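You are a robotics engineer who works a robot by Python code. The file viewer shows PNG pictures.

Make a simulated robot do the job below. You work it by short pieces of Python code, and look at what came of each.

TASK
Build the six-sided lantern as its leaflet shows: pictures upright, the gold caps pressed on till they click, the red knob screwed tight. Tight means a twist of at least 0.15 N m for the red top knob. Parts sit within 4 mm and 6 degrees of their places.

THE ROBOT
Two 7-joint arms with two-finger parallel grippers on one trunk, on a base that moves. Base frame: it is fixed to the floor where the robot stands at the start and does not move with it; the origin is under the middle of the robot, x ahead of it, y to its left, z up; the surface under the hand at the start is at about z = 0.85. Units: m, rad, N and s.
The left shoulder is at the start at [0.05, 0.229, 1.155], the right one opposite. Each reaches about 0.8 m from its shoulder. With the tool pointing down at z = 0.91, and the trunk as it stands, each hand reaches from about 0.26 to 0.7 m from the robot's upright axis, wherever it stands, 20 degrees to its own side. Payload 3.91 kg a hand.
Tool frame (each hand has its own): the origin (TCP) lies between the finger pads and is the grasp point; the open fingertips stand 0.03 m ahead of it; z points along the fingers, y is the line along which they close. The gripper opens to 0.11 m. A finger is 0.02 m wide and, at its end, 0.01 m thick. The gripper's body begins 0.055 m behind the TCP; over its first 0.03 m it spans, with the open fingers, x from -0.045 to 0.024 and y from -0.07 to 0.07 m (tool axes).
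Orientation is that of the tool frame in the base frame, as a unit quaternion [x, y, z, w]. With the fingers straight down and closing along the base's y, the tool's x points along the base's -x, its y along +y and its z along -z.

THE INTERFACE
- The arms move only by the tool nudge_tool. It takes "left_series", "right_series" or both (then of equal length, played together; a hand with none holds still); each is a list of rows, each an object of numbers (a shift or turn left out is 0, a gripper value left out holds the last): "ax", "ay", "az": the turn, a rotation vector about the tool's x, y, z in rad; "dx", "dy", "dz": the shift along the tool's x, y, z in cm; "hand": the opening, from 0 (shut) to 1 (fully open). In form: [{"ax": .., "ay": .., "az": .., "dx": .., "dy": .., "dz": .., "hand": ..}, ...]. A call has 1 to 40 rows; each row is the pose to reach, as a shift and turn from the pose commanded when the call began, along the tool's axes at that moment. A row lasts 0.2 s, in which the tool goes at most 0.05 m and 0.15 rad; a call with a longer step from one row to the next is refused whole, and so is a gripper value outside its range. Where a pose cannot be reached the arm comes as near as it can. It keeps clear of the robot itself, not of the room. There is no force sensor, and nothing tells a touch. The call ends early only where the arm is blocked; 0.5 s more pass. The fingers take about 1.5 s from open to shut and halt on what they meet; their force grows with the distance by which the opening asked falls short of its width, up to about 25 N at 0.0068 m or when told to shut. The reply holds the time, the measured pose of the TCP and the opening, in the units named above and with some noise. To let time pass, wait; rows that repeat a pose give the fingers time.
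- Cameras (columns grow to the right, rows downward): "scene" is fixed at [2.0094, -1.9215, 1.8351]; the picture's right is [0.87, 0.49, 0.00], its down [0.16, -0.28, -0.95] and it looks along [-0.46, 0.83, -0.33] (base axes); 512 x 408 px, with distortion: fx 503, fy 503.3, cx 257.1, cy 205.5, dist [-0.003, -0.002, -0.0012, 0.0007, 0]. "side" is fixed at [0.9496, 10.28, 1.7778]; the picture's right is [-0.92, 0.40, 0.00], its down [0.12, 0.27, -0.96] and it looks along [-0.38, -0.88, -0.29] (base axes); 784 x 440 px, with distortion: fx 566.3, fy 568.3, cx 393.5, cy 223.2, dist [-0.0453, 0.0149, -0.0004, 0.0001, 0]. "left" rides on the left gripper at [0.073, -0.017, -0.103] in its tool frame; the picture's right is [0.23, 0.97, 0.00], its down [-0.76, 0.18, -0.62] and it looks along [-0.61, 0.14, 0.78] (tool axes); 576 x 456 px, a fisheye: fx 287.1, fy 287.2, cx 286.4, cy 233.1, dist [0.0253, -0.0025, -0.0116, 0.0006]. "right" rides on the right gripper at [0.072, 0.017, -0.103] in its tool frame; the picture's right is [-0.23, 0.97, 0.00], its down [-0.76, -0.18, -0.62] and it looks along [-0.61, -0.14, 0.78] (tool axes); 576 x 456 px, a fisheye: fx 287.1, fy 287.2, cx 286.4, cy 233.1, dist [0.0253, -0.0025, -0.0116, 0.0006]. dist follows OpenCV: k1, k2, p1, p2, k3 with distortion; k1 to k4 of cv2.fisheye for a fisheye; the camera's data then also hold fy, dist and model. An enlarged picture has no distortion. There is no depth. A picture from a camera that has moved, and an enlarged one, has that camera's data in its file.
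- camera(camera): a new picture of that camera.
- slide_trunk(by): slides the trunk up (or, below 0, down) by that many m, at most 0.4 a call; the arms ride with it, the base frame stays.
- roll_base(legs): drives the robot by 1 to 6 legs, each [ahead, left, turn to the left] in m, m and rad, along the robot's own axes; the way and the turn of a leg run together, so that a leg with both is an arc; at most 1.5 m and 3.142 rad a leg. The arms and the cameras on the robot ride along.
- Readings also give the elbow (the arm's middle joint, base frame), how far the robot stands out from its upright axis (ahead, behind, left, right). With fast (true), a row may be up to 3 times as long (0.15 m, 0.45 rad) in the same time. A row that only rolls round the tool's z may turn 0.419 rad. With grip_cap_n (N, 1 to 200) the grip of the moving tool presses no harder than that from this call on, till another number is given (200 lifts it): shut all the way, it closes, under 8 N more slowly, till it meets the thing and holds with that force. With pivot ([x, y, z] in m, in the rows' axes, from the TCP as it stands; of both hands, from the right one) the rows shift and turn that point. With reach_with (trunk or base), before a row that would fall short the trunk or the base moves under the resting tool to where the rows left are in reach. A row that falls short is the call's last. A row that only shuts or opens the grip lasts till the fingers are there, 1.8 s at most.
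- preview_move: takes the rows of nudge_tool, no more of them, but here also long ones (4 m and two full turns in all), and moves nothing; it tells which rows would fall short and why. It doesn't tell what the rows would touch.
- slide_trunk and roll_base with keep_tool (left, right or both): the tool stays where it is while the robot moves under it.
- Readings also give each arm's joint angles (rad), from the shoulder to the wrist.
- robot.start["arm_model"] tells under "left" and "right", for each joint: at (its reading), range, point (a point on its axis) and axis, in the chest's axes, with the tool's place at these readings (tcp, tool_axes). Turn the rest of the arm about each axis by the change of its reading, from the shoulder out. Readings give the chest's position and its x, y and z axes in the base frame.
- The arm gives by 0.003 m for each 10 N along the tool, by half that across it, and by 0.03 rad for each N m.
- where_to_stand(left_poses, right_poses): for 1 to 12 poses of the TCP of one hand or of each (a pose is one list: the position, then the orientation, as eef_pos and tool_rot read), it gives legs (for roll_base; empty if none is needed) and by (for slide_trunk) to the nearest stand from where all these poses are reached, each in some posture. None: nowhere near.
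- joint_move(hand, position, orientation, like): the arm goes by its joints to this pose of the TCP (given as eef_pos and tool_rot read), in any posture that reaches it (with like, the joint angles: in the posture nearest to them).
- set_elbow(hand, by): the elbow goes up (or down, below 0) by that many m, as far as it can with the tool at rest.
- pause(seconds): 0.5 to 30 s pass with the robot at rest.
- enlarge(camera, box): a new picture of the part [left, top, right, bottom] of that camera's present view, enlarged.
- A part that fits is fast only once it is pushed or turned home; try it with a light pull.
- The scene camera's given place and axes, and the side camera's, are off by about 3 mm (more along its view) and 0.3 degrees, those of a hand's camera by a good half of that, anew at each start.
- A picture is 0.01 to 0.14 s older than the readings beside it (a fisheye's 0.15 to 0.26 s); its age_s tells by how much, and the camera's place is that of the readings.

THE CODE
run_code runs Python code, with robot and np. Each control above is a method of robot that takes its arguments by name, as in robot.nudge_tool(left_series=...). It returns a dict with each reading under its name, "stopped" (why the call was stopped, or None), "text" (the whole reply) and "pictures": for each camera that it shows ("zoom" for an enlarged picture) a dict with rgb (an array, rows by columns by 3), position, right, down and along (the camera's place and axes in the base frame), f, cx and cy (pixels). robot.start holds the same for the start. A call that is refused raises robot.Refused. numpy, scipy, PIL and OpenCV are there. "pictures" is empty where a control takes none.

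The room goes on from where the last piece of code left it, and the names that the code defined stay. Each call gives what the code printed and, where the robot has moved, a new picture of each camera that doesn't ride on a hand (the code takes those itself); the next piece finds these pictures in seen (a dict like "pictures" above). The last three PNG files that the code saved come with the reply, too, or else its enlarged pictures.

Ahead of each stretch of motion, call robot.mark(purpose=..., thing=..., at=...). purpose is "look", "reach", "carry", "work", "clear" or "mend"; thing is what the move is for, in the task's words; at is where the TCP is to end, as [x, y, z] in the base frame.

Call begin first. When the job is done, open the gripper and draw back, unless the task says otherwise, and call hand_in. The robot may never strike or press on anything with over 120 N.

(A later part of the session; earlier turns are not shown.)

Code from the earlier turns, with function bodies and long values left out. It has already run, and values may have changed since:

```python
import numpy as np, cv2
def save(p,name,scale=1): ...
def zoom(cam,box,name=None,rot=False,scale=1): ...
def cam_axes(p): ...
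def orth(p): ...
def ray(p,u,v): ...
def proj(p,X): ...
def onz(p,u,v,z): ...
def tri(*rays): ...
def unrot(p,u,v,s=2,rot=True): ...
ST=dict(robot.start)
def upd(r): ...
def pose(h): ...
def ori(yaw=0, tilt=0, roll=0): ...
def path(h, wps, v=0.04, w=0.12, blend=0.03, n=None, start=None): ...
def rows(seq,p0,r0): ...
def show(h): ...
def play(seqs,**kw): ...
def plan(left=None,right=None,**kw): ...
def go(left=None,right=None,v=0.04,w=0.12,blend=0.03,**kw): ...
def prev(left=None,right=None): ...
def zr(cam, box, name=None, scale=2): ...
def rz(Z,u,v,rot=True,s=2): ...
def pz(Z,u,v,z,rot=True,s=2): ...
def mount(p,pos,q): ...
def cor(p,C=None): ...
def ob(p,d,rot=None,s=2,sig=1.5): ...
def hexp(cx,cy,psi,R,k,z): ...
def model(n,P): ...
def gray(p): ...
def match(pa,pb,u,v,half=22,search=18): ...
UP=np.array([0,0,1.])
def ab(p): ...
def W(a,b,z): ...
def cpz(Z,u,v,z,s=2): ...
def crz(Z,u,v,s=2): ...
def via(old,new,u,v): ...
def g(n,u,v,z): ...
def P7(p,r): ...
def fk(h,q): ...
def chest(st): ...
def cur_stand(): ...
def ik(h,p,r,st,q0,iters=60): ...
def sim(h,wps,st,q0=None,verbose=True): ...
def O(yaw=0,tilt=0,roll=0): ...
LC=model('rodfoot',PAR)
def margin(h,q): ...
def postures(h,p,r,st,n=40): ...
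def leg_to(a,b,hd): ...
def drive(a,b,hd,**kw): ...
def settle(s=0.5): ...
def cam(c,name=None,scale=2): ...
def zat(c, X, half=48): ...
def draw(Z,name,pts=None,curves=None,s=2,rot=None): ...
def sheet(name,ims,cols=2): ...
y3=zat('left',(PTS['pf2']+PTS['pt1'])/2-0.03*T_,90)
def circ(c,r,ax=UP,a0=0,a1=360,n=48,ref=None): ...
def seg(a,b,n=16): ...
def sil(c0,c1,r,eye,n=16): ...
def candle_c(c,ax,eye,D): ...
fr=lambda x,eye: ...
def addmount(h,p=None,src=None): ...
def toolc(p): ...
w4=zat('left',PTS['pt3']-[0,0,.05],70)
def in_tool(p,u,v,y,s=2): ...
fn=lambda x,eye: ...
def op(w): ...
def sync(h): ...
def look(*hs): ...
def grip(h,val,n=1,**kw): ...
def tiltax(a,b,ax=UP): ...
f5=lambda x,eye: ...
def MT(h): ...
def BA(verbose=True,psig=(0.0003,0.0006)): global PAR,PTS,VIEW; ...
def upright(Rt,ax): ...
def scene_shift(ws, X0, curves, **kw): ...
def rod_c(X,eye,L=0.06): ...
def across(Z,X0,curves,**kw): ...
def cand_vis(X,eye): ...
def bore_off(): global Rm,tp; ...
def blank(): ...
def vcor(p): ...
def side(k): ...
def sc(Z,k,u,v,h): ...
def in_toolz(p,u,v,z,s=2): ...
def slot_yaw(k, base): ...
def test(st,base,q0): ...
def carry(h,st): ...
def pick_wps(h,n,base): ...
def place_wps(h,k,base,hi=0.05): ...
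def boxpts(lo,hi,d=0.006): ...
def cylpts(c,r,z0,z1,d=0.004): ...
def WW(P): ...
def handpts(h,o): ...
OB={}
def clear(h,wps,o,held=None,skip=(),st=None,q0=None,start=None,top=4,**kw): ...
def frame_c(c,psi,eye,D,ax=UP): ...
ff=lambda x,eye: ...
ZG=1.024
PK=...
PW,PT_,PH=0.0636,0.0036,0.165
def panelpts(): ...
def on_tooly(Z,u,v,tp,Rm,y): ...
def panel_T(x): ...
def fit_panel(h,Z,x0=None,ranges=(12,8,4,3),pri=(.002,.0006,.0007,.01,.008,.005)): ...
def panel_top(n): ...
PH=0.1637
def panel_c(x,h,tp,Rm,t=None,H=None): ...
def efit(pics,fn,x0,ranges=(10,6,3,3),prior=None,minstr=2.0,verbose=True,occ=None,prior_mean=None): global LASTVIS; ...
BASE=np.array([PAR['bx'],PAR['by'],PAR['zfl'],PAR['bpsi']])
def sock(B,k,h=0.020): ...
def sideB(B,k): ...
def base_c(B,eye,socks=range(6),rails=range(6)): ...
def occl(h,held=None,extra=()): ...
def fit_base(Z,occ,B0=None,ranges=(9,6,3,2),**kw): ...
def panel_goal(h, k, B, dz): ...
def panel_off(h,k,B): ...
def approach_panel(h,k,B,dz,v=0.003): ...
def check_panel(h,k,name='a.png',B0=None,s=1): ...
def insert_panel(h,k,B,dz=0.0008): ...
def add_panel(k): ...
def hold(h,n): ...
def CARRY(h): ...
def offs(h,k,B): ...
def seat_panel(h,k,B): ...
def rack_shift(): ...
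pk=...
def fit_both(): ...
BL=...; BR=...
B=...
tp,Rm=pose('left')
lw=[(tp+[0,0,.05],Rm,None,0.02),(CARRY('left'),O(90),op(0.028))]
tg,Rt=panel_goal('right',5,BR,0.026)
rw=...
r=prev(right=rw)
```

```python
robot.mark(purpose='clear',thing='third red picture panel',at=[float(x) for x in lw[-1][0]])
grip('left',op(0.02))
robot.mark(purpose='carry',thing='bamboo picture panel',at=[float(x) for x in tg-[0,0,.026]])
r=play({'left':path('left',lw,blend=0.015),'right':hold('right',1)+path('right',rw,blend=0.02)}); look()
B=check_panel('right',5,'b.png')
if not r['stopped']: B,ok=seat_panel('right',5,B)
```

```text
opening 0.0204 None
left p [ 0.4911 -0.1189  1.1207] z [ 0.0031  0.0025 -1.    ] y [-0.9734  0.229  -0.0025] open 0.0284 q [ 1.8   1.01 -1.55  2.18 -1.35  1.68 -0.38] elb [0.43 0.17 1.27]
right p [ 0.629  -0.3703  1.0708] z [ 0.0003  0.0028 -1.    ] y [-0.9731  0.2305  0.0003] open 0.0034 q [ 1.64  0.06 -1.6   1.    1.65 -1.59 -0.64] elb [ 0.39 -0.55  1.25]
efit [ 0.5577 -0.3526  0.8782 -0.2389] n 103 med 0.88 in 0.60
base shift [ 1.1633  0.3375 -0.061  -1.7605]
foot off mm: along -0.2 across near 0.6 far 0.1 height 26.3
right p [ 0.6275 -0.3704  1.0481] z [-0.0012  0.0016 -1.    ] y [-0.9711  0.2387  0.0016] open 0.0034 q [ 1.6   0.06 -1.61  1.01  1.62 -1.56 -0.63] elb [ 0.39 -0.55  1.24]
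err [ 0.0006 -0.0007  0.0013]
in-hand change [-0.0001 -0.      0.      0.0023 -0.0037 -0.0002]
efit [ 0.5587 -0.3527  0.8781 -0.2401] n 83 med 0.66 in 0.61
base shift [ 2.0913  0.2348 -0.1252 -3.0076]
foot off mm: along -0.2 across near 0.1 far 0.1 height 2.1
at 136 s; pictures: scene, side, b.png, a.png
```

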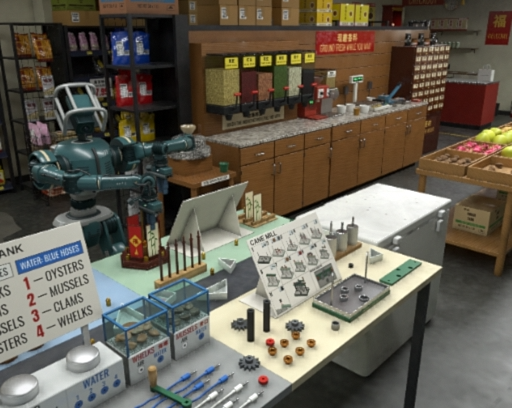

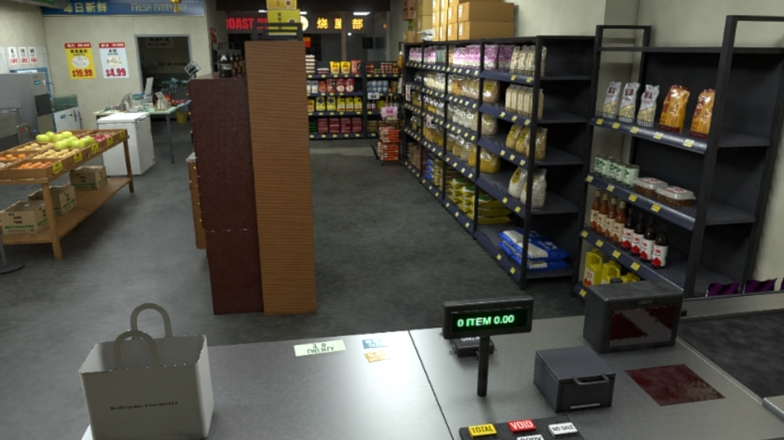

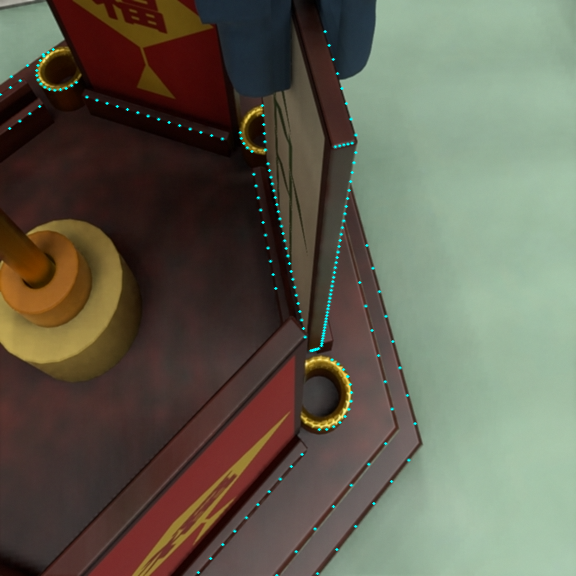

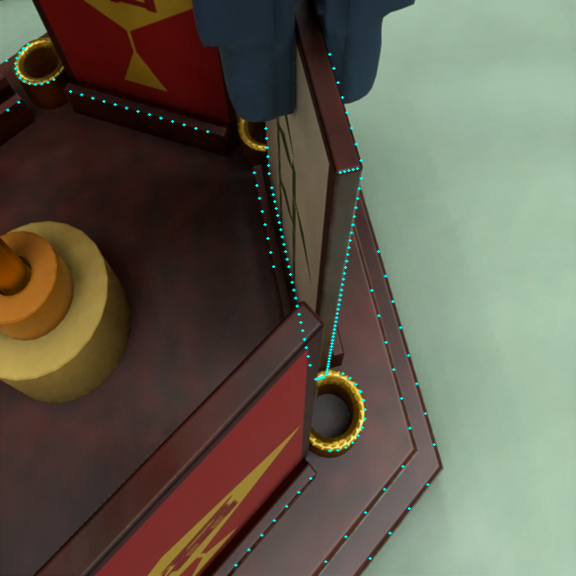

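```python
add_panel(5); tp,Rm=pose('right')
rw=[(tp+[0,0,.055],Rm,None,0.02),(W(0.66,-0.33,1.125),O(90),op(0.028)),(CARRY('right'),O(90))]
clear('right',rw,0.02,blend=0.015)
robot.mark(purpose='clear',thing='bamboo picture panel',at=[float(x) for x in rw[-1][0]])
grip('right',op(0.02)); go(right=rw,blend=0.015)
cam('scene'); draw(zat('scene',LC+[0,0,.1],40),'a.png',s=1)
robot.mark(purpose='reach',thing='bamboo picture panel',at=[float(x) for x in W(*PK['g1'],ZG)])
r=drive(0.15,0.50,0); sync('left'); sync('right'); rack_shift()
pk=W(0.6495,0.4532,ZG); lw=[(pk+[0,0,.06],O(90)),(pk,O(90),None,0.015)]
clear('left',lw,0.028,blend=0.015)
pk2=W(0.7115,0.4530,ZG); rw=[(W(0.66,0.44,1.12),O(90)),(pk2+[0,0,.06],O(90)),(pk2,O(90),None,0.015)]; clear('right',rw,0.028,blend=0.015,skip=('g1',))
print(ab(pose('right')[0]))
```

```text
rows 13 ik err 0.0001 margin 0.30 q [ 1.75  0.98 -1.49  2.17  1.78 -1.7  -0.38] hand-L_p5 6mm@0 hand-rod 14mm@0 hand-L_p4 35mm@0 hand-L_p0 36mm@0
opening 0.0203 None
right p [ 0.3929 -0.5269  1.1179] z [ 0.0016  0.0012 -1.    ] y [-0.9711  0.2387 -0.0012] open 0.0283 q [ 1.75  0.99 -1.5   2.17  1.78 -1.69 -0.37] elb [ 0.2  -0.76  1.27]
leg [0.001 0.708 0.008] stopped None stand [ 0.148  0.493 -0.127  0.079] [0.2655, 0.4483, -0.24] [0.416, 0.295, 0.54, 0.537]
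rack shift px [[0.0, 0.0], [-0.0, 0.0], [0.0, -0.0]]
rows 14 ik err 0.0001 margin 0.34 q [ 1.6   0.05 -1.67  1.21 -1.51  1.49 -0.42] hand-g1 8mm@13 hand-g2 23mm@13 hand-leaflet 39mm@13
rows 13 ik err 0.0001 margin 0.32 q [ 1.57  0.16 -1.63  1.05  1.6  -1.52 -0.68] hand-g2 6mm@12 hand-leaflet 15mm@12
[0.509  0.2878 1.118 ]
at 146 s; pictures: scene, side, a.png
```

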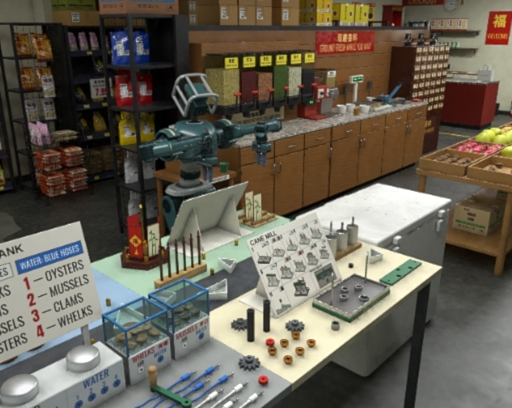

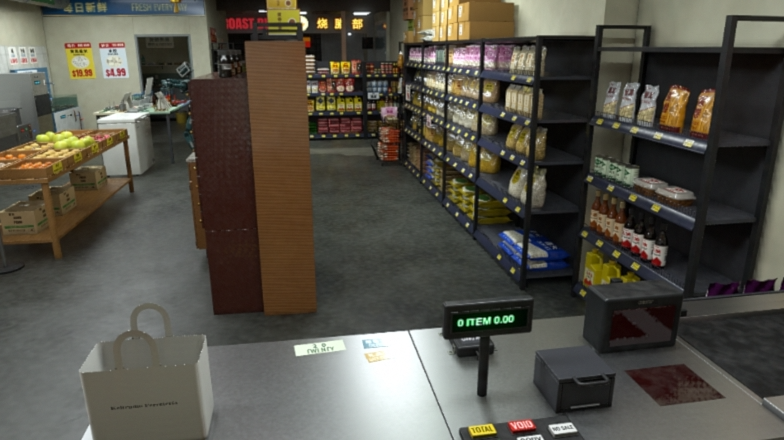

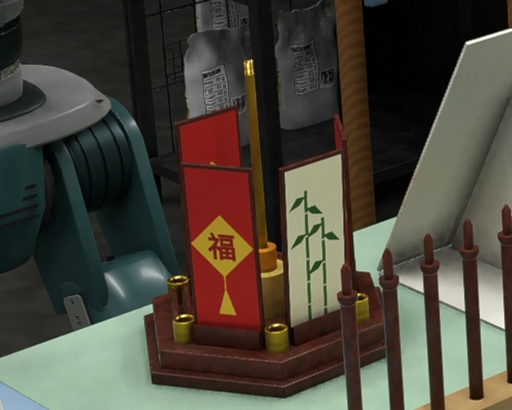

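```python
r=go(lw,blend=0.015); grip('left',0); del OB['g1']
lw=[(pk+[0,0,.04],O(90),None,0.012),(W(0.60,0.55,1.10),O(90)),(W(0.505,0.713,1.12),O(90))]
clear('left',lw,0.004,panelpts(),blend=0.015,skip=('rack','table'))
robot.mark(purpose='carry',thing='bamboo picture panel',at=[float(x) for x in lw[-1][0]])
r=play({'left':path('left',lw,blend=0.015),'right':hold('right',7)+path('right',rw,blend=0.015)})
sync('right'); Z=zat('right',W(*PK['g2'],1.0),110); draw(Z,'a.png',s=1)
```

```text
left p [0.7402 0.2881 1.0226] z [ 0.0012 -0.0016 -1.    ] y [-0.9724  0.2332 -0.0016] open 0.0284 q [ 1.59  0.05 -1.66  1.2  -1.52  1.49 -0.42] elb [0.66 0.58 1.24]
opening 0.0034 None
rows 14 ik err 0.0002 margin 0.32 q [ 1.79  1.04 -1.53  2.19 -1.35  1.69 -0.4 ] hand-g2 33mm@0 hand-leaflet 37mm@0 held-g2 50mm@0 held-leaflet 60mm@3
left p [0.6587 0.5728 1.1206] z [ 0.0028 -0.0003 -1.    ] y [-0.9704  0.2414 -0.0028] open 0.0034 q [ 1.82  1.03 -1.56  2.18 -1.34  1.68 -0.41] elb [0.59 0.86 1.27]
right p [0.7983 0.2739 1.0246] z [-0.0016 -0.0012 -1.    ] y [-0.9728  0.2317  0.0012] open 0.0283 q [ 1.57  0.17 -1.62  1.06  1.6  -1.52 -0.68] elb [0.55 0.11 1.23]
at 154 s; pictures: scene, side, a.png
```

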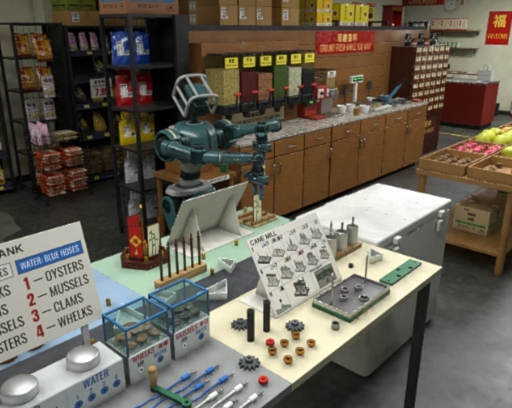

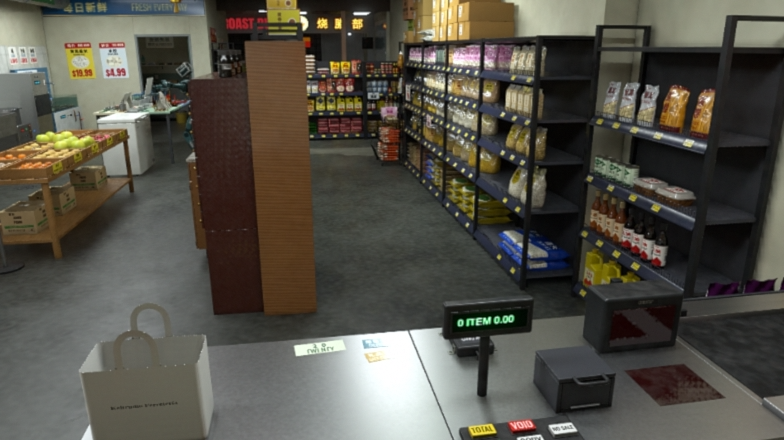

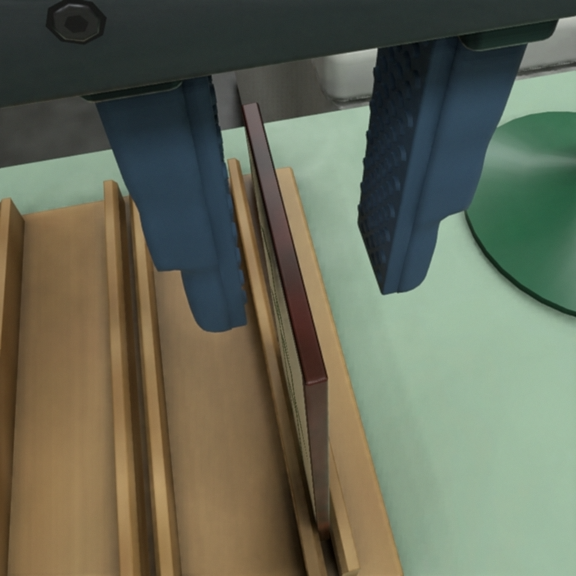

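```python
robot.mark(purpose='reach',thing='bamboo picture panel',at=[float(x) for x in pk2])
grip('right',0); del OB['g2']; sync('right')
ROOF=W(0.8793,0.5344,0.896); pr2=zat('right',ROOF-[0,0,.02],100); draw(pr2,'a.png',{'roof':ROOF})
rw=[(pk2+[0,0,.04],O(90),None,0.012),(W(0.56,0.44,1.10),O(90)),(W(0.505,0.293,1.12),O(90))]
clear('right',rw,0.004,panelpts(),blend=0.015,skip=('rack','table'))
robot.mark(purpose='carry',thing='bamboo picture panel',at=[float(x) for x in rw[-1][0]])
r=go(right=rw,blend=0.015)
if not r['stopped']:
    robot.mark(purpose='carry',thing='bamboo picture panels',at=[float(x) for x in np.r_[side(1)[0][:2],1.045]])
    drive(0.15,-0.21,0); look(); fit_both()
    tg,Rt=panel_goal('left',1,BL,0.026); nv=sideB(BASE,1)[2]
    lw=[(tg+0.04*nv+[0,0,.03],Rt),(tg+[0,0,.012],Rt,None,0.02),(tg,Rt,None,0.008)]
    clear('left',lw,0.004,panelpts(),top=6,blend=0.02)
```

```text
opening 0.0036 None
rows 14 ik err 0.0002 margin 0.30 q [ 1.75  0.97 -1.48  2.17  1.79 -1.7  -0.35] hand-leaflet 14mm@0 held-leaflet 52mm@6
right p [0.5565 0.1671 1.1202] z [-0.0012  0.0016 -1.    ] y [-0.9707  0.2402  0.0016] open 0.0032 q [ 1.72  0.97 -1.46  2.19  1.78 -1.71 -0.33] elb [ 0.38 -0.07  1.27]
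leg [-0.002 -0.708  0.002] stopped None stand [ 0.151 -0.218  0.79   0.08 ] [0.0987, -0.2512, -0.224] [0.413, 0.295, 0.542, 0.535]
efit [ 0.0008  0.0003  0.0029  0.0017  0.0021 -0.0006] n 89 med 0.26 in 0.83
bottom centre in tool [0.0012 0.     0.1666]
efit [ 0.0007 -0.0001  0.0031  0.      0.0022  0.0016] n 89 med 0.17 in 0.98
bottom centre in tool [ 0.0011 -0.0001  0.1668]
rows 15 ik err 0.0002 margin 0.33 q [ 1.66  0.46 -1.59  1.75 -1.49  1.57 -1.33] held-base 6mm@14 held-L_p2 16mm@14 hand-rod 17mm@14 held-L_p0 17mm@13 hand-L_p2 35mm@14 hand-L_p0 37mm@14
at 165 s; pictures: scene, side, a.png, b.png
```

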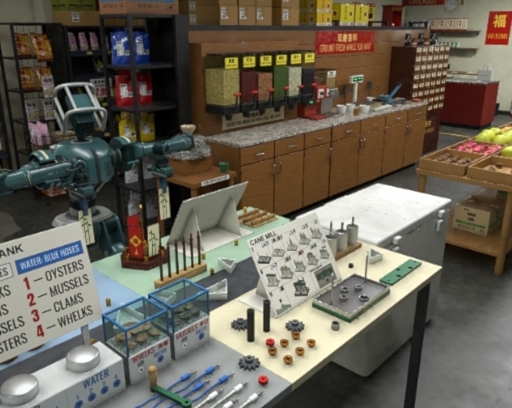

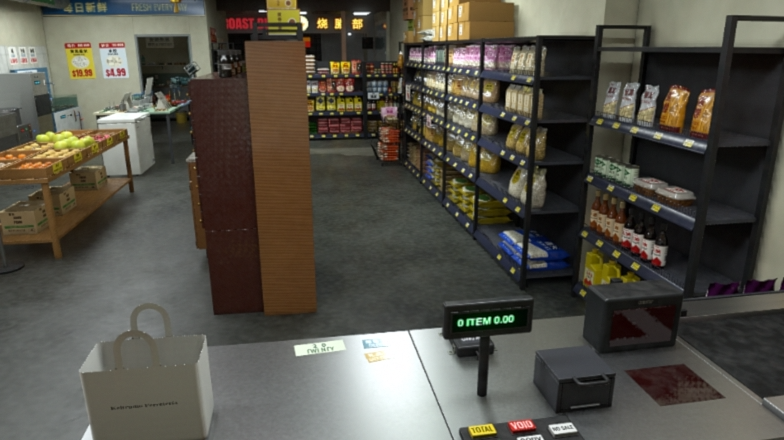

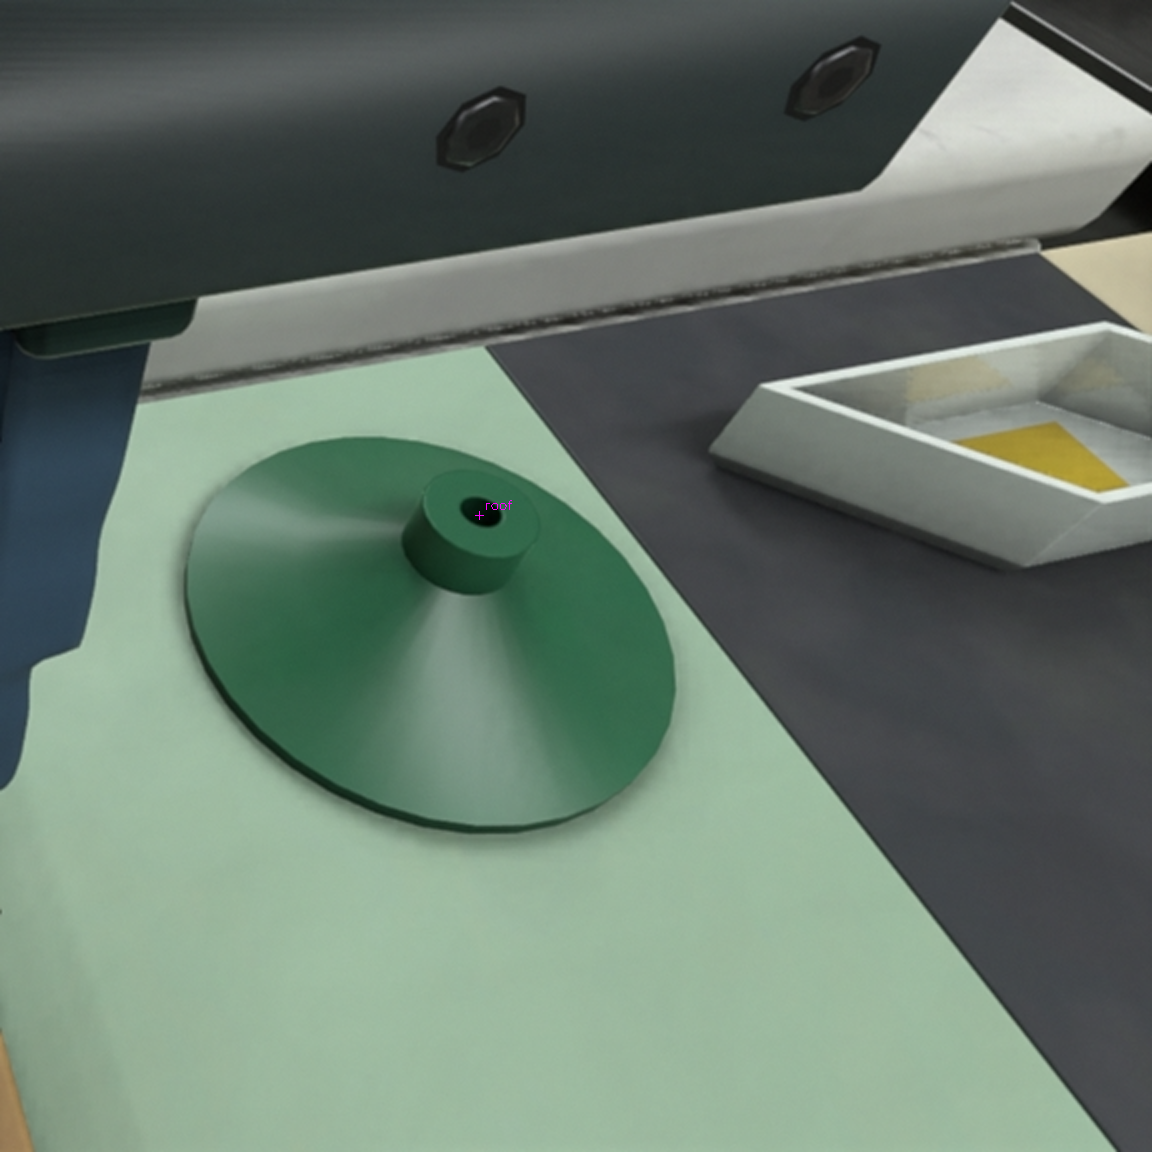

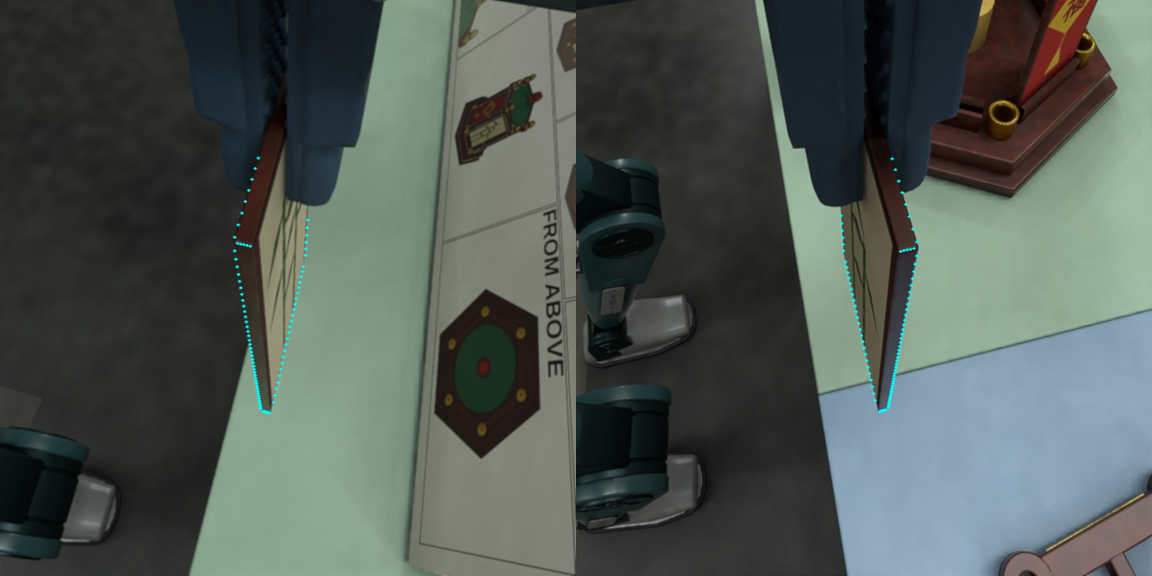

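```python
robot.mark(purpose='carry',thing='bamboo picture panel',at=[float(x) for x in tg-[0,0,.026]])
r=go(lw,blend=0.02); look(); B=check_panel('left',1,'b.png')
if not r['stopped']: B,ok=seat_panel('left',1,B)
```

```text
left p [ 0.5362 -0.2816  1.0718] z [ 0.  0. -1.] y [-0.2849  0.9586  0.    ] open 0.0034 q [ 1.64  0.46 -1.58  1.75 -1.5   1.58 -1.33] elb [0.5  0.02 1.26]
efit [ 0.5565 -0.3528  0.8783 -0.2368] n 95 med 0.41 in 0.75
base shift [-0.0282  0.1311  0.0205  0.271 ]
foot off mm: along 2.6 across near 0.3 far 0.4 height 26.3
left p [ 0.5377 -0.2799  1.0666] z [ 0.0054  0.0048 -1.    ] y [-0.283   0.9591  0.0031] open 0.0034 q [ 1.64  0.46 -1.59  1.75 -1.52  1.58 -1.33] elb [0.5  0.02 1.26]
efit [ 0.5566 -0.3514  0.8784 -0.2366] n 95 med 0.36 in 0.80
base shift [0.0187 1.505  0.1174 0.523 ]
foot off mm: along -1.2 across near 1.0 far 1.2 height 22.4
left p [ 0.5369 -0.2823  1.0684] z [ 0.0051  0.0068 -1.    ] y [-0.2754  0.9613  0.0051] open 0.0034 q [ 1.64  0.46 -1.59  1.75 -1.52  1.58 -1.34] elb [0.5  0.01 1.26]
efit [ 0.5549 -0.3522  0.8783 -0.2377] n 93 med 0.29 in 0.78
base shift [-1.6151  0.6895 -0.0015 -0.5833]
foot off mm: along -0.7 across near 0.1 far -0.3 height 22.0
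left p [ 0.539  -0.2811  1.0476] z [ 0.  0. -1.] y [-0.283   0.9591  0.    ] open 0.0034 q [ 1.6   0.46 -1.61  1.75 -1.55  1.54 -1.34] elb [0.5  0.02 1.25]
err [ 0.0012 -0.0001  0.0013]
in-hand change [-0.      0.0001  0.     -0.0019 -0.0038 -0.0003]
efit [ 0.5569 -0.3522  0.8783 -0.2371] n 83 med 0.42 in 0.75
base shift [0.3    0.6806 0.0606 0.0573]
foot off mm: along 0.6 across near 0.3 far 0.5 height 2.0
at 173 s; pictures: scene, side, b.png, a.png
```

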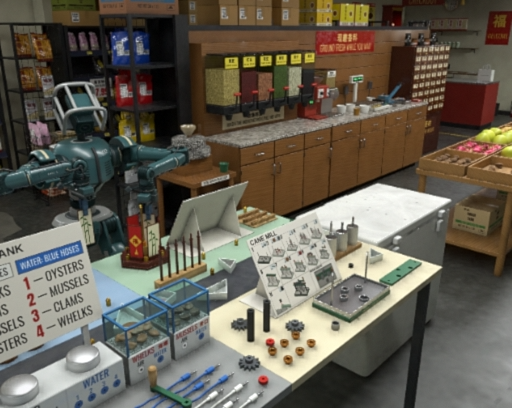

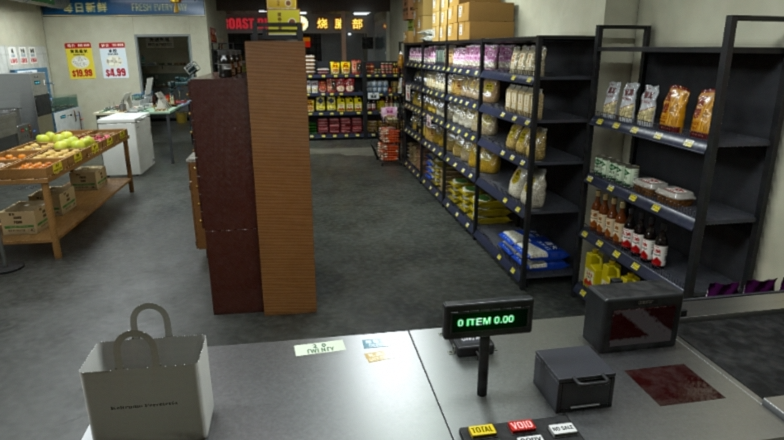

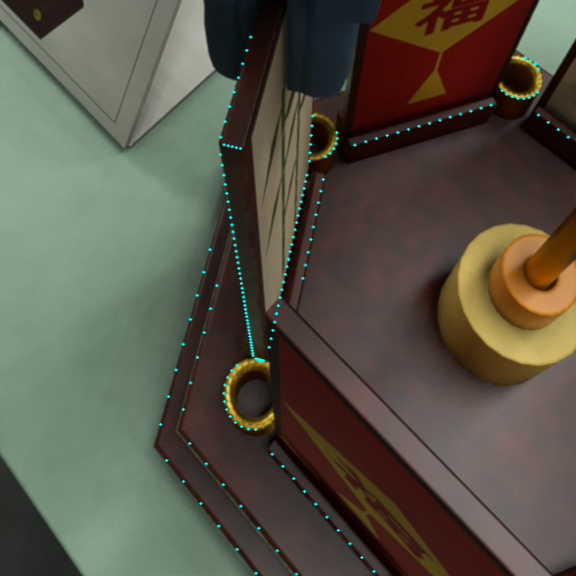

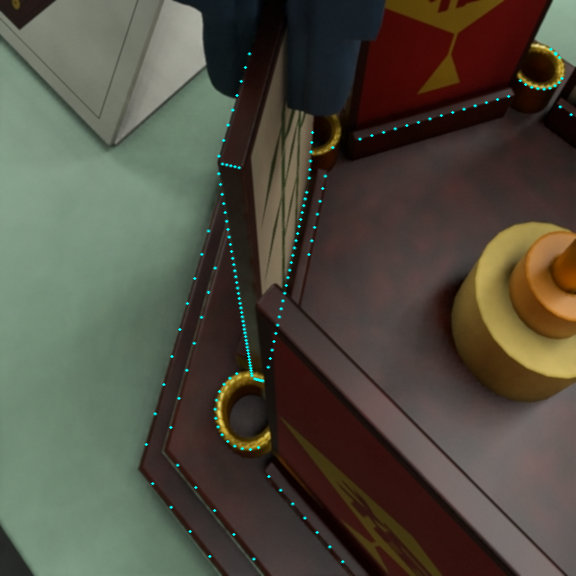

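```python
add_panel(1); tp,Rm=pose('left')
lw=[(tp+[0,0,.055],Rm,None,0.02),(W(0.57,-0.01,1.18),O(100),op(0.022))]
clear('left',lw,0.02,blend=0.015)
tg,Rt=panel_goal('right',3,BR,0.026); nv=sideB(BASE,3)[2]
rw=[(tg+0.04*nv+[0,0,.03],Rt),(tg+[0,0,.012],Rt,None,0.02),(tg,Rt,None,0.008)]
clear('right',rw,0.004,panelpts(),top=6,blend=0.02)
robot.mark(purpose='clear',thing='bamboo picture panel',at=[float(x) for x in lw[-1][0]])
grip('left',op(0.02))
robot.mark(purpose='carry',thing='last bamboo picture panel',at=[float(x) for x in tg-[0,0,.026]])
r=play({'left':path('left',lw,blend=0.015),'right':hold('right',3)+path('right',rw,blend=0.02)}); look()
B=check_panel('right',3,'b.png')
if not r['stopped']: B,ok=seat_panel('right',3,B)
```

```text
rows 15 ik err 0.0001 margin 0.23 q [ 1.88  0.84 -1.52  1.86 -1.29  1.78 -0.36] hand-L_p1 8mm@0 hand-rod 10mm@0 hand-L_p0 35mm@0 hand-L_p2 36mm@0
rows 15 ik err 0.0002 margin 0.30 q [ 1.6   0.45 -1.52  1.75  1.61 -1.62 -1.31] held-base 6mm@14 held-L_p2 16mm@13 held-L_p4 16mm@14 hand-rod 16mm@14 hand-L_p4 36mm@14 hand-L_p2 36mm@14
opening 0.02 None
left p [ 0.5499 -0.1432  1.1793] z [ 0.0001  0.0028 -1.    ] y [-0.9979  0.065   0.0001] open 0.0224 q [ 1.87  0.85 -1.51  1.87 -1.3   1.78 -0.35] elb [0.45 0.13 1.3 ]
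right p [ 0.5074 -0.4061  1.0719] z [ 0.0018  0.01   -0.9999] y [-0.6856 -0.7279 -0.0086] open 0.0032 q [ 1.58  0.45 -1.51  1.75  1.6  -1.63 -1.31] elb [ 0.35 -0.66  1.24]
efit [ 0.5564 -0.352   0.8783 -0.2373] n 107 med 0.61 in 0.60
base shift [-0.1956  0.9228  0.0733 -0.2376]
foot off mm: along 2.9 across near -2.0 far -1.7 height 26.7
right p [ 0.5046 -0.4048  1.0676] z [-0.0041  0.0059 -1.    ] y [-0.6862 -0.7275 -0.0015] open 0.0032 q [ 1.58  0.45 -1.51  1.75  1.59 -1.63 -1.31] elb [ 0.35 -0.66  1.24]
efit [ 0.5566 -0.3527  0.8782 -0.2368] n 109 med 0.48 in 0.62
base shift [ 0.0067  0.2636 -0.0706  0.3296]
foot off mm: along -0.4 across near -0.1 far 0.1 height 21.9
right p [ 0.5047 -0.4046  1.0464] z [-0.0007 -0.0019 -1.    ] y [-0.6907 -0.7231  0.0019] open 0.0032 q [ 1.54  0.45 -1.54  1.76  1.55 -1.6  -1.3 ] elb [ 0.35 -0.66  1.23]
err [0.0006 0.0011 0.0018]
in-hand change [-0.0001 -0.      0.      0.0043 -0.0042  0.0005]
efit [ 0.5569 -0.3516  0.8783 -0.237 ] n 96 med 0.71 in 0.57
base shift [ 0.3779  1.2795 -0.0084  0.1064]
foot off mm: along 0.4 across near -0.4 far -0.7 height 2.5
at 182 s; pictures: scene, side, b.png, a.png
```

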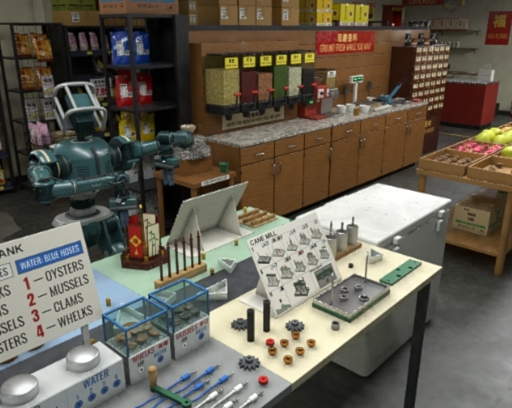

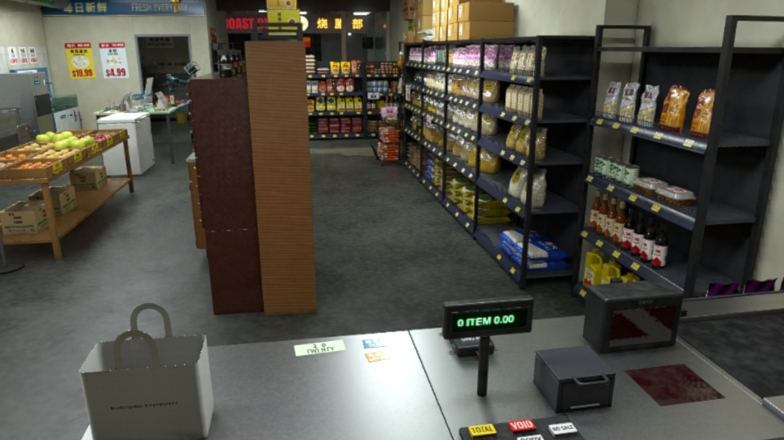

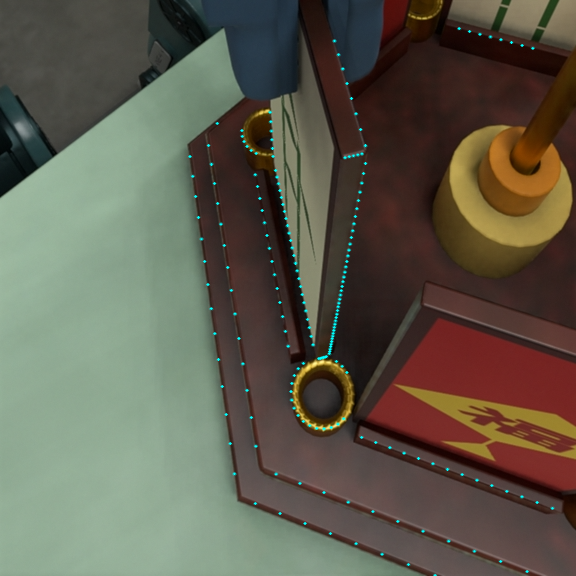

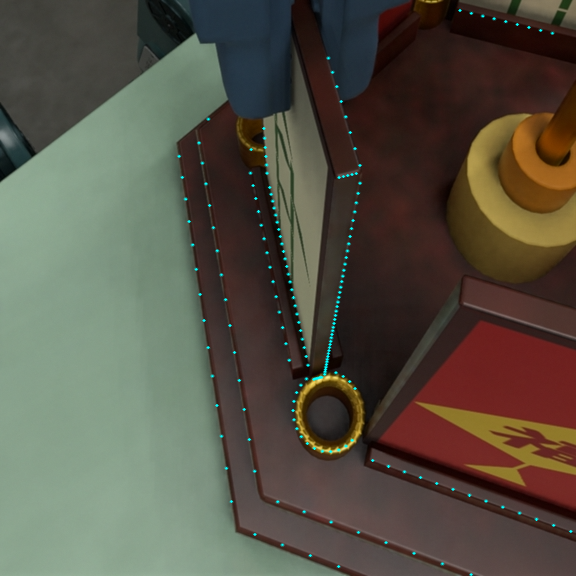

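```python
add_panel(3); tp,Rm=pose('right')
rw=[(tp+[0,0,.055],Rm,None,0.02),(W(0.57,-0.41,1.12),O(110),op(0.022))]
clear('right',rw,0.02,blend=0.015)
robot.mark(purpose='clear',thing='bamboo picture panel',at=[float(x) for x in rw[-1][0]])
grip('right',op(0.02)); go(right=rw,blend=0.015); look()
cam('scene'); zl1=zat('scene',LC+[0,0,.1],40); draw(zl1,'a.png')
def post_c(tip,ax,eye,D):
    rp,lp,rc,hc,rs,L=D; c=tip-ax*lp; e=eye-tip
    return sil(tip-ax*.009,c+ax*.002,rp,eye,6)+[circ(c,rc,ax,-125,125,24,ref=e)]+sil(c-ax*(hc+.008),tip-ax*L,rs,eye,24)
fp=lambda x,eye: sum([post_c(np.r_[x[3*i:3*i+3]],UP,eye,[x[9],x[10],x[11],.004,x[12],0.145]) for i in range(3)],[])
x=efit([y3,w4],fp,np.r_[PTS['pt2'],PTS['pt3'],PTS['pt4'],.004,.022,.008,.006],ranges=(5,3,2),prior=[.002,.002,.0003]*3+[.002,.005,.002,.002])
for k in range(6): print(ab(PTS['pt%d'%k]))
draw(w4,'b.png',curves=fp(x,cor(w4)['position']))
```

```text
rows 11 ik err 0.0001 margin 0.28 q [ 1.67  0.87 -1.45  1.95  1.7  -1.73 -0.8 ] hand-L_p3 7mm@0 hand-rod 7mm@0 hand-L_p2 34mm@0 hand-L_p4 36mm@0
opening 0.0202 None
right p [ 0.456  -0.5325  1.1208] z [-0.0013 -0.0015 -1.    ] y [-0.9933 -0.1158  0.0015] open 0.0221 q [ 1.7   0.86 -1.47  1.95  1.72 -1.72 -0.81] elb [ 0.25 -0.75  1.26]
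efit [ 0.8273 -0.4095  1.0406  0.8179 -0.4485  1.0405  0.8085 -0.4877  1.0404  0.0036  0.0233  0.0063  0.0054] n 504 med 0.35 in 0.86
[ 0.9001 -0.1233  1.0403]
[ 0.9002 -0.163   1.0407]
[ 0.9003 -0.2029  1.0406]
[ 0.9001 -0.2429  1.0405]
[ 0.9004 -0.2828  1.0404]
[ 0.8998 -0.3233  1.0411]
at 186 s; pictures: scene, side, a.png, b.png
```

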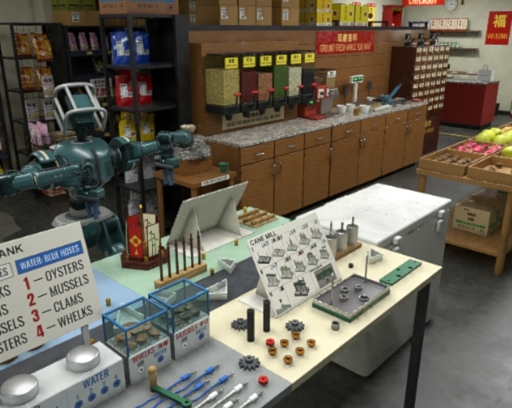

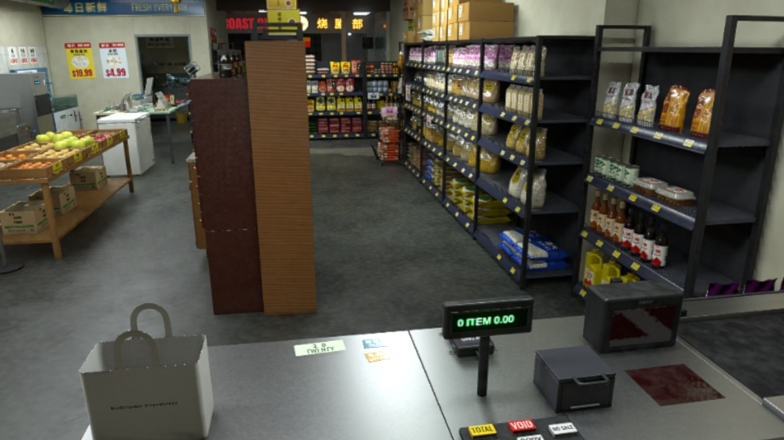

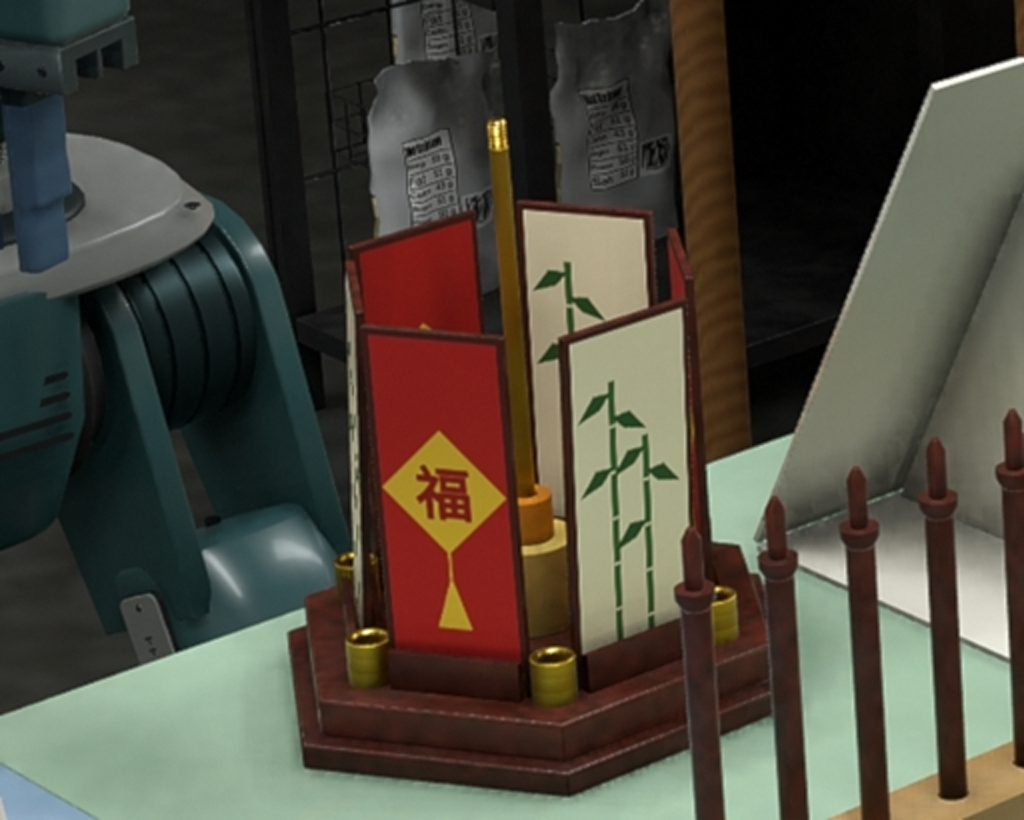

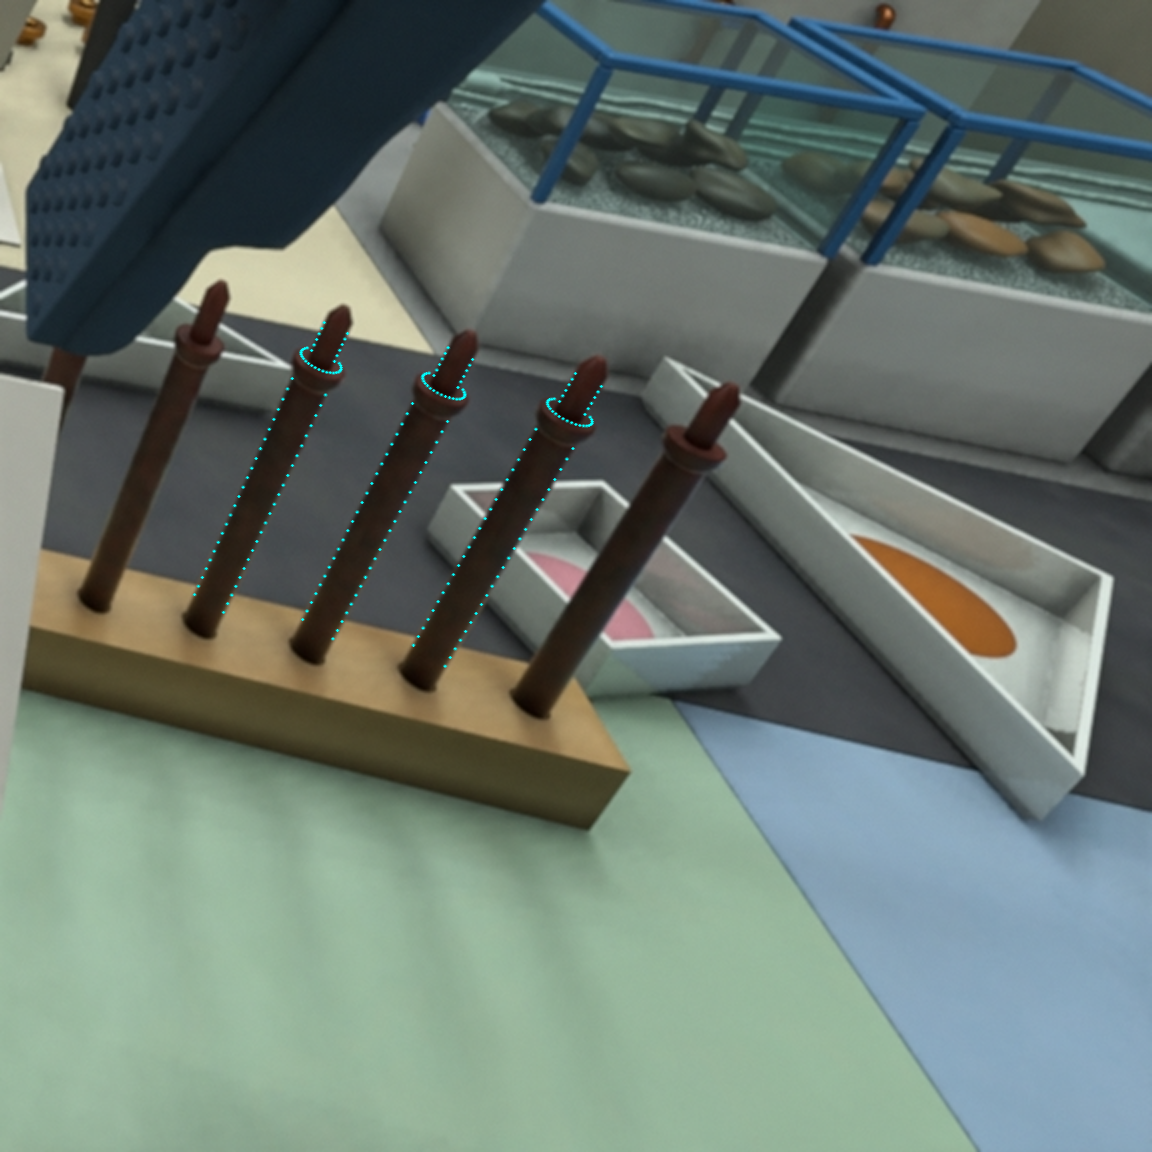

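```python
def ptop_c(x,eye,ks=range(6)):
    L=[]
    for k in ks:
        c,al,nv=sideB(BASE+[x[12],x[13],0,0],k); t=c+al*x[2*k]+nv*x[2*k+1]+[0,0,PH]; f=c+al*x[2*k]+nv*0+[0,0,.02]; s=np.sign((eye-c)@nv)
        L+=[seg(t-al*.029-s*nv*.002,t+al*.029-s*nv*.002,12),seg(t-al*.029+s*nv*.002,t+al*.029+s*nv*.002,12)]
    return L
zr1=zat('right',LC+[0,0,.16],110); draw(zr1,'a.png',{'t%d%s'%(k,s):sideB(BASE,k)[0]+sideB(BASE,k)[1]*w*PW/2+[0,0,PH] for k in range(6) for s,w in(('a',-1),('b',1))})
for k,pts in {4:((364,326),(502,338)),5:((562,338),(688,299)),0:((672,231),(690,280)),1:((518,202),(651,211)),2:((351,247),(474,213)),3:((350,262),(360,326))}.items():
    c,al,nv=sideB(BASE,k); X=np.mean([cpz(zl1,u,v,BASE[2]+PH) for u,v in pts],0)-c; print(k,'along %.1f out %.1f'%(X@al*1000,X@nv*1000))
SP=(0.29,-0.215,0,0.08)
POSTL=0.19; GD=0.0125   # tip of the pin lies GD ahead of the TCP... 
def postpts(): return np.vstack([cylpts([0,0],.0055,.033,.009+POSTL),cylpts([0,0],.0075,.032,.036)])
for h,order in(('left',((0,0,150),(1,1,90),(2,2,150))),('right',((5,5,120),(4,4,90),(3,3,75)))):
    q=np.array(ST[h+'_joint angles'])
    for i,k,yw in order:
        pk=PTS['pt%d'%i]+[0,0,.009]; pl=sock(BASE,k,0)+[0,0,POSTL+.009]
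        q=sim(h,[(pk+[0,0,.05],O(yw)),(pk,O(yw)),(pl+[0,0,.04],O(yw)),(pl,O(yw))],SP,q)
```

```text
4 along -1.1 out -2.5
5 along 2.0 out 7.4
0 along -0.3 out 0.0
1 along 2.6 out 11.0
2 along -2.9 out 1.7
3 along 5.5 out -8.9
left to [ 0.9   -0.123  1.099] err 0.0000 worst 0.0001 q [ 1.71  0.14 -1.68  0.78 -1.41  1.61  0.11] elb [0.65 0.04 1.28] wr [ 0.9  -0.12  1.29]
left to [ 0.9   -0.123  1.049] err 0.0001 worst 0.0001 q [ 1.63  0.15 -1.7   0.81 -1.44  1.52  0.12] elb [0.65 0.04 1.25] wr [ 0.9  -0.12  1.24]
left to [ 0.698 -0.169  1.117] err 0.0002 worst 0.0002 q [ 1.82  0.42 -1.63  1.81 -1.34  1.56  0.86] elb [0.62 0.12 1.3 ] wr [ 0.7  -0.17  1.31]
left to [ 0.698 -0.169  1.077] err 0.0001 worst 0.0001 q [ 1.76  0.42 -1.68  1.83 -1.41  1.5   0.87] elb [0.63 0.12 1.29] wr [ 0.7  -0.17  1.27]
left to [ 0.9   -0.163  1.1  ] err 0.0000 worst 0.0001 q [ 1.69  0.02 -1.64  0.66 -1.44  1.63 -0.93] elb [ 0.65 -0.    1.27] wr [ 0.9  -0.16  1.29]
left to [ 0.9   -0.163  1.05 ] err 0.0001 worst 0.0001 q [ 1.61  0.03 -1.67  0.69 -1.47  1.54 -0.92] elb [0.65 0.   1.25] wr [ 0.9  -0.16  1.24]
left to [ 0.624 -0.127  1.117] err 0.0002 worst 0.0002 q [ 1.82  0.6  -1.56  2.15 -1.32  1.58 -0.02] elb [0.6  0.17 1.3 ] wr [ 0.62 -0.13  1.31]
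left to [ 0.624 -0.127  1.077] err 0.0002 worst 0.0002 q [ 1.75  0.6  -1.63  2.18 -1.43  1.52 -0.  ] elb [0.6  0.17 1.28] wr [ 0.62 -0.13  1.27]
left to [ 0.9   -0.203  1.1  ] err 0.0001 worst 0.0001 q [ 1.7  -0.15 -1.68  0.45 -1.4   1.63  0.07] elb [ 0.64 -0.05  1.27] wr [ 0.9  -0.2   1.29]
left to [ 0.9   -0.203  1.05 ] err 0.0001 worst 0.0001 q [ 1.62 -0.12 -1.7   0.5  -1.43  1.54  0.1 ] elb [ 0.64 -0.04  1.25] wr [ 0.9  -0.2   1.24]
left to [ 0.55  -0.169  1.117] err 0.0000 worst 0.0001 q [ 1.89  0.42 -1.56  2.29 -1.26  1.49  1.33] elb [0.62 0.12 1.33] wr [ 0.55 -0.17  1.31]
left to [ 0.55  -0.169  1.077] err 0.0000 worst 0.0000 q [ 1.82  0.41 -1.65  2.32 -1.39  1.43  1.36] elb [0.62 0.12 1.31] wr [ 0.55 -0.17  1.27]
right to [ 0.9   -0.323  1.1  ] err 0.0000 worst 0.0001 q [ 1.66  0.19 -1.53  0.82  1.59 -1.67 -1.46] elb [ 0.65 -0.48  1.26] wr [ 0.9  -0.32  1.29]
right to [ 0.9   -0.323  1.05 ] err 0.0001 worst 0.0001 q [ 1.58  0.2  -1.56  0.85  1.57 -1.59 -1.45] elb [ 0.65 -0.49  1.24] wr [ 0.9  -0.32  1.24]
right to [ 0.698 -0.254  1.117] err 0.0002 worst 0.0002 q [ 1.68  0.4  -1.47  1.8   1.71 -1.69 -0.68] elb [ 0.63 -0.55  1.27] wr [ 0.7  -0.25  1.31]
right to [ 0.698 -0.254  1.077] err 0.0001 worst 0.0001 q [ 1.62  0.4  -1.52  1.82  1.63 -1.63 -0.68] elb [ 0.63 -0.55  1.25] wr [ 0.7  -0.25  1.27]
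right to [ 0.9   -0.283  1.099] err 0.0000 worst 0.0001 q [ 1.66  0.07 -1.54  0.71  1.6  -1.66 -0.93] elb [ 0.65 -0.45  1.26] wr [ 0.9  -0.28  1.29]
right to [ 0.9   -0.283  1.049] err 0.0001 worst 0.0001 q [ 1.58  0.08 -1.57  0.74  1.57 -1.58 -0.91] elb [ 0.65 -0.45  1.24] wr [ 0.9  -0.28  1.24]
right to [ 0.624 -0.297  1.117] err 0.0002 worst 0.0002 q [ 1.7   0.57 -1.44  2.14  1.77 -1.68  0.01] elb [ 0.61 -0.6   1.27] wr [ 0.62 -0.3   1.31]
right to [ 0.624 -0.297  1.077] err 0.0002 worst 0.0002 q [ 1.63  0.58 -1.51  2.17  1.66 -1.62  0.02] elb [ 0.61 -0.6   1.25] wr [ 0.62 -0.3   1.27]
right to [ 0.9   -0.243  1.1  ] err 0.0001 worst 0.0002 q [ 1.66 -0.07 -1.55  0.55  1.6  -1.66 -0.68] elb [ 0.65 -0.4   1.26] wr [ 0.9  -0.24  1.29]
right to [ 0.9   -0.243  1.05 ] err 0.0001 worst 0.0001 q [ 1.58 -0.05 -1.57  0.59  1.58 -1.58 -0.66] elb [ 0.65 -0.41  1.24] wr [ 0.9  -0.24  1.24]
right to [ 0.55  -0.254  1.117] err 0.0000 worst 0.0002 q [ 1.72  0.39 -1.42  2.28  1.82 -1.64  0.6 ] elb [ 0.63 -0.54  1.28] wr [ 0.55 -0.25  1.31]
right to [ 0.55  -0.254  1.077] err 0.0002 worst 0.0002 q [ 1.65  0.39 -1.51  2.3   1.69 -1.59  0.61] elb [ 0.63 -0.54  1.26] wr [ 0.55 -0.25  1.27]
at 186 s; pictures: a.png
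```

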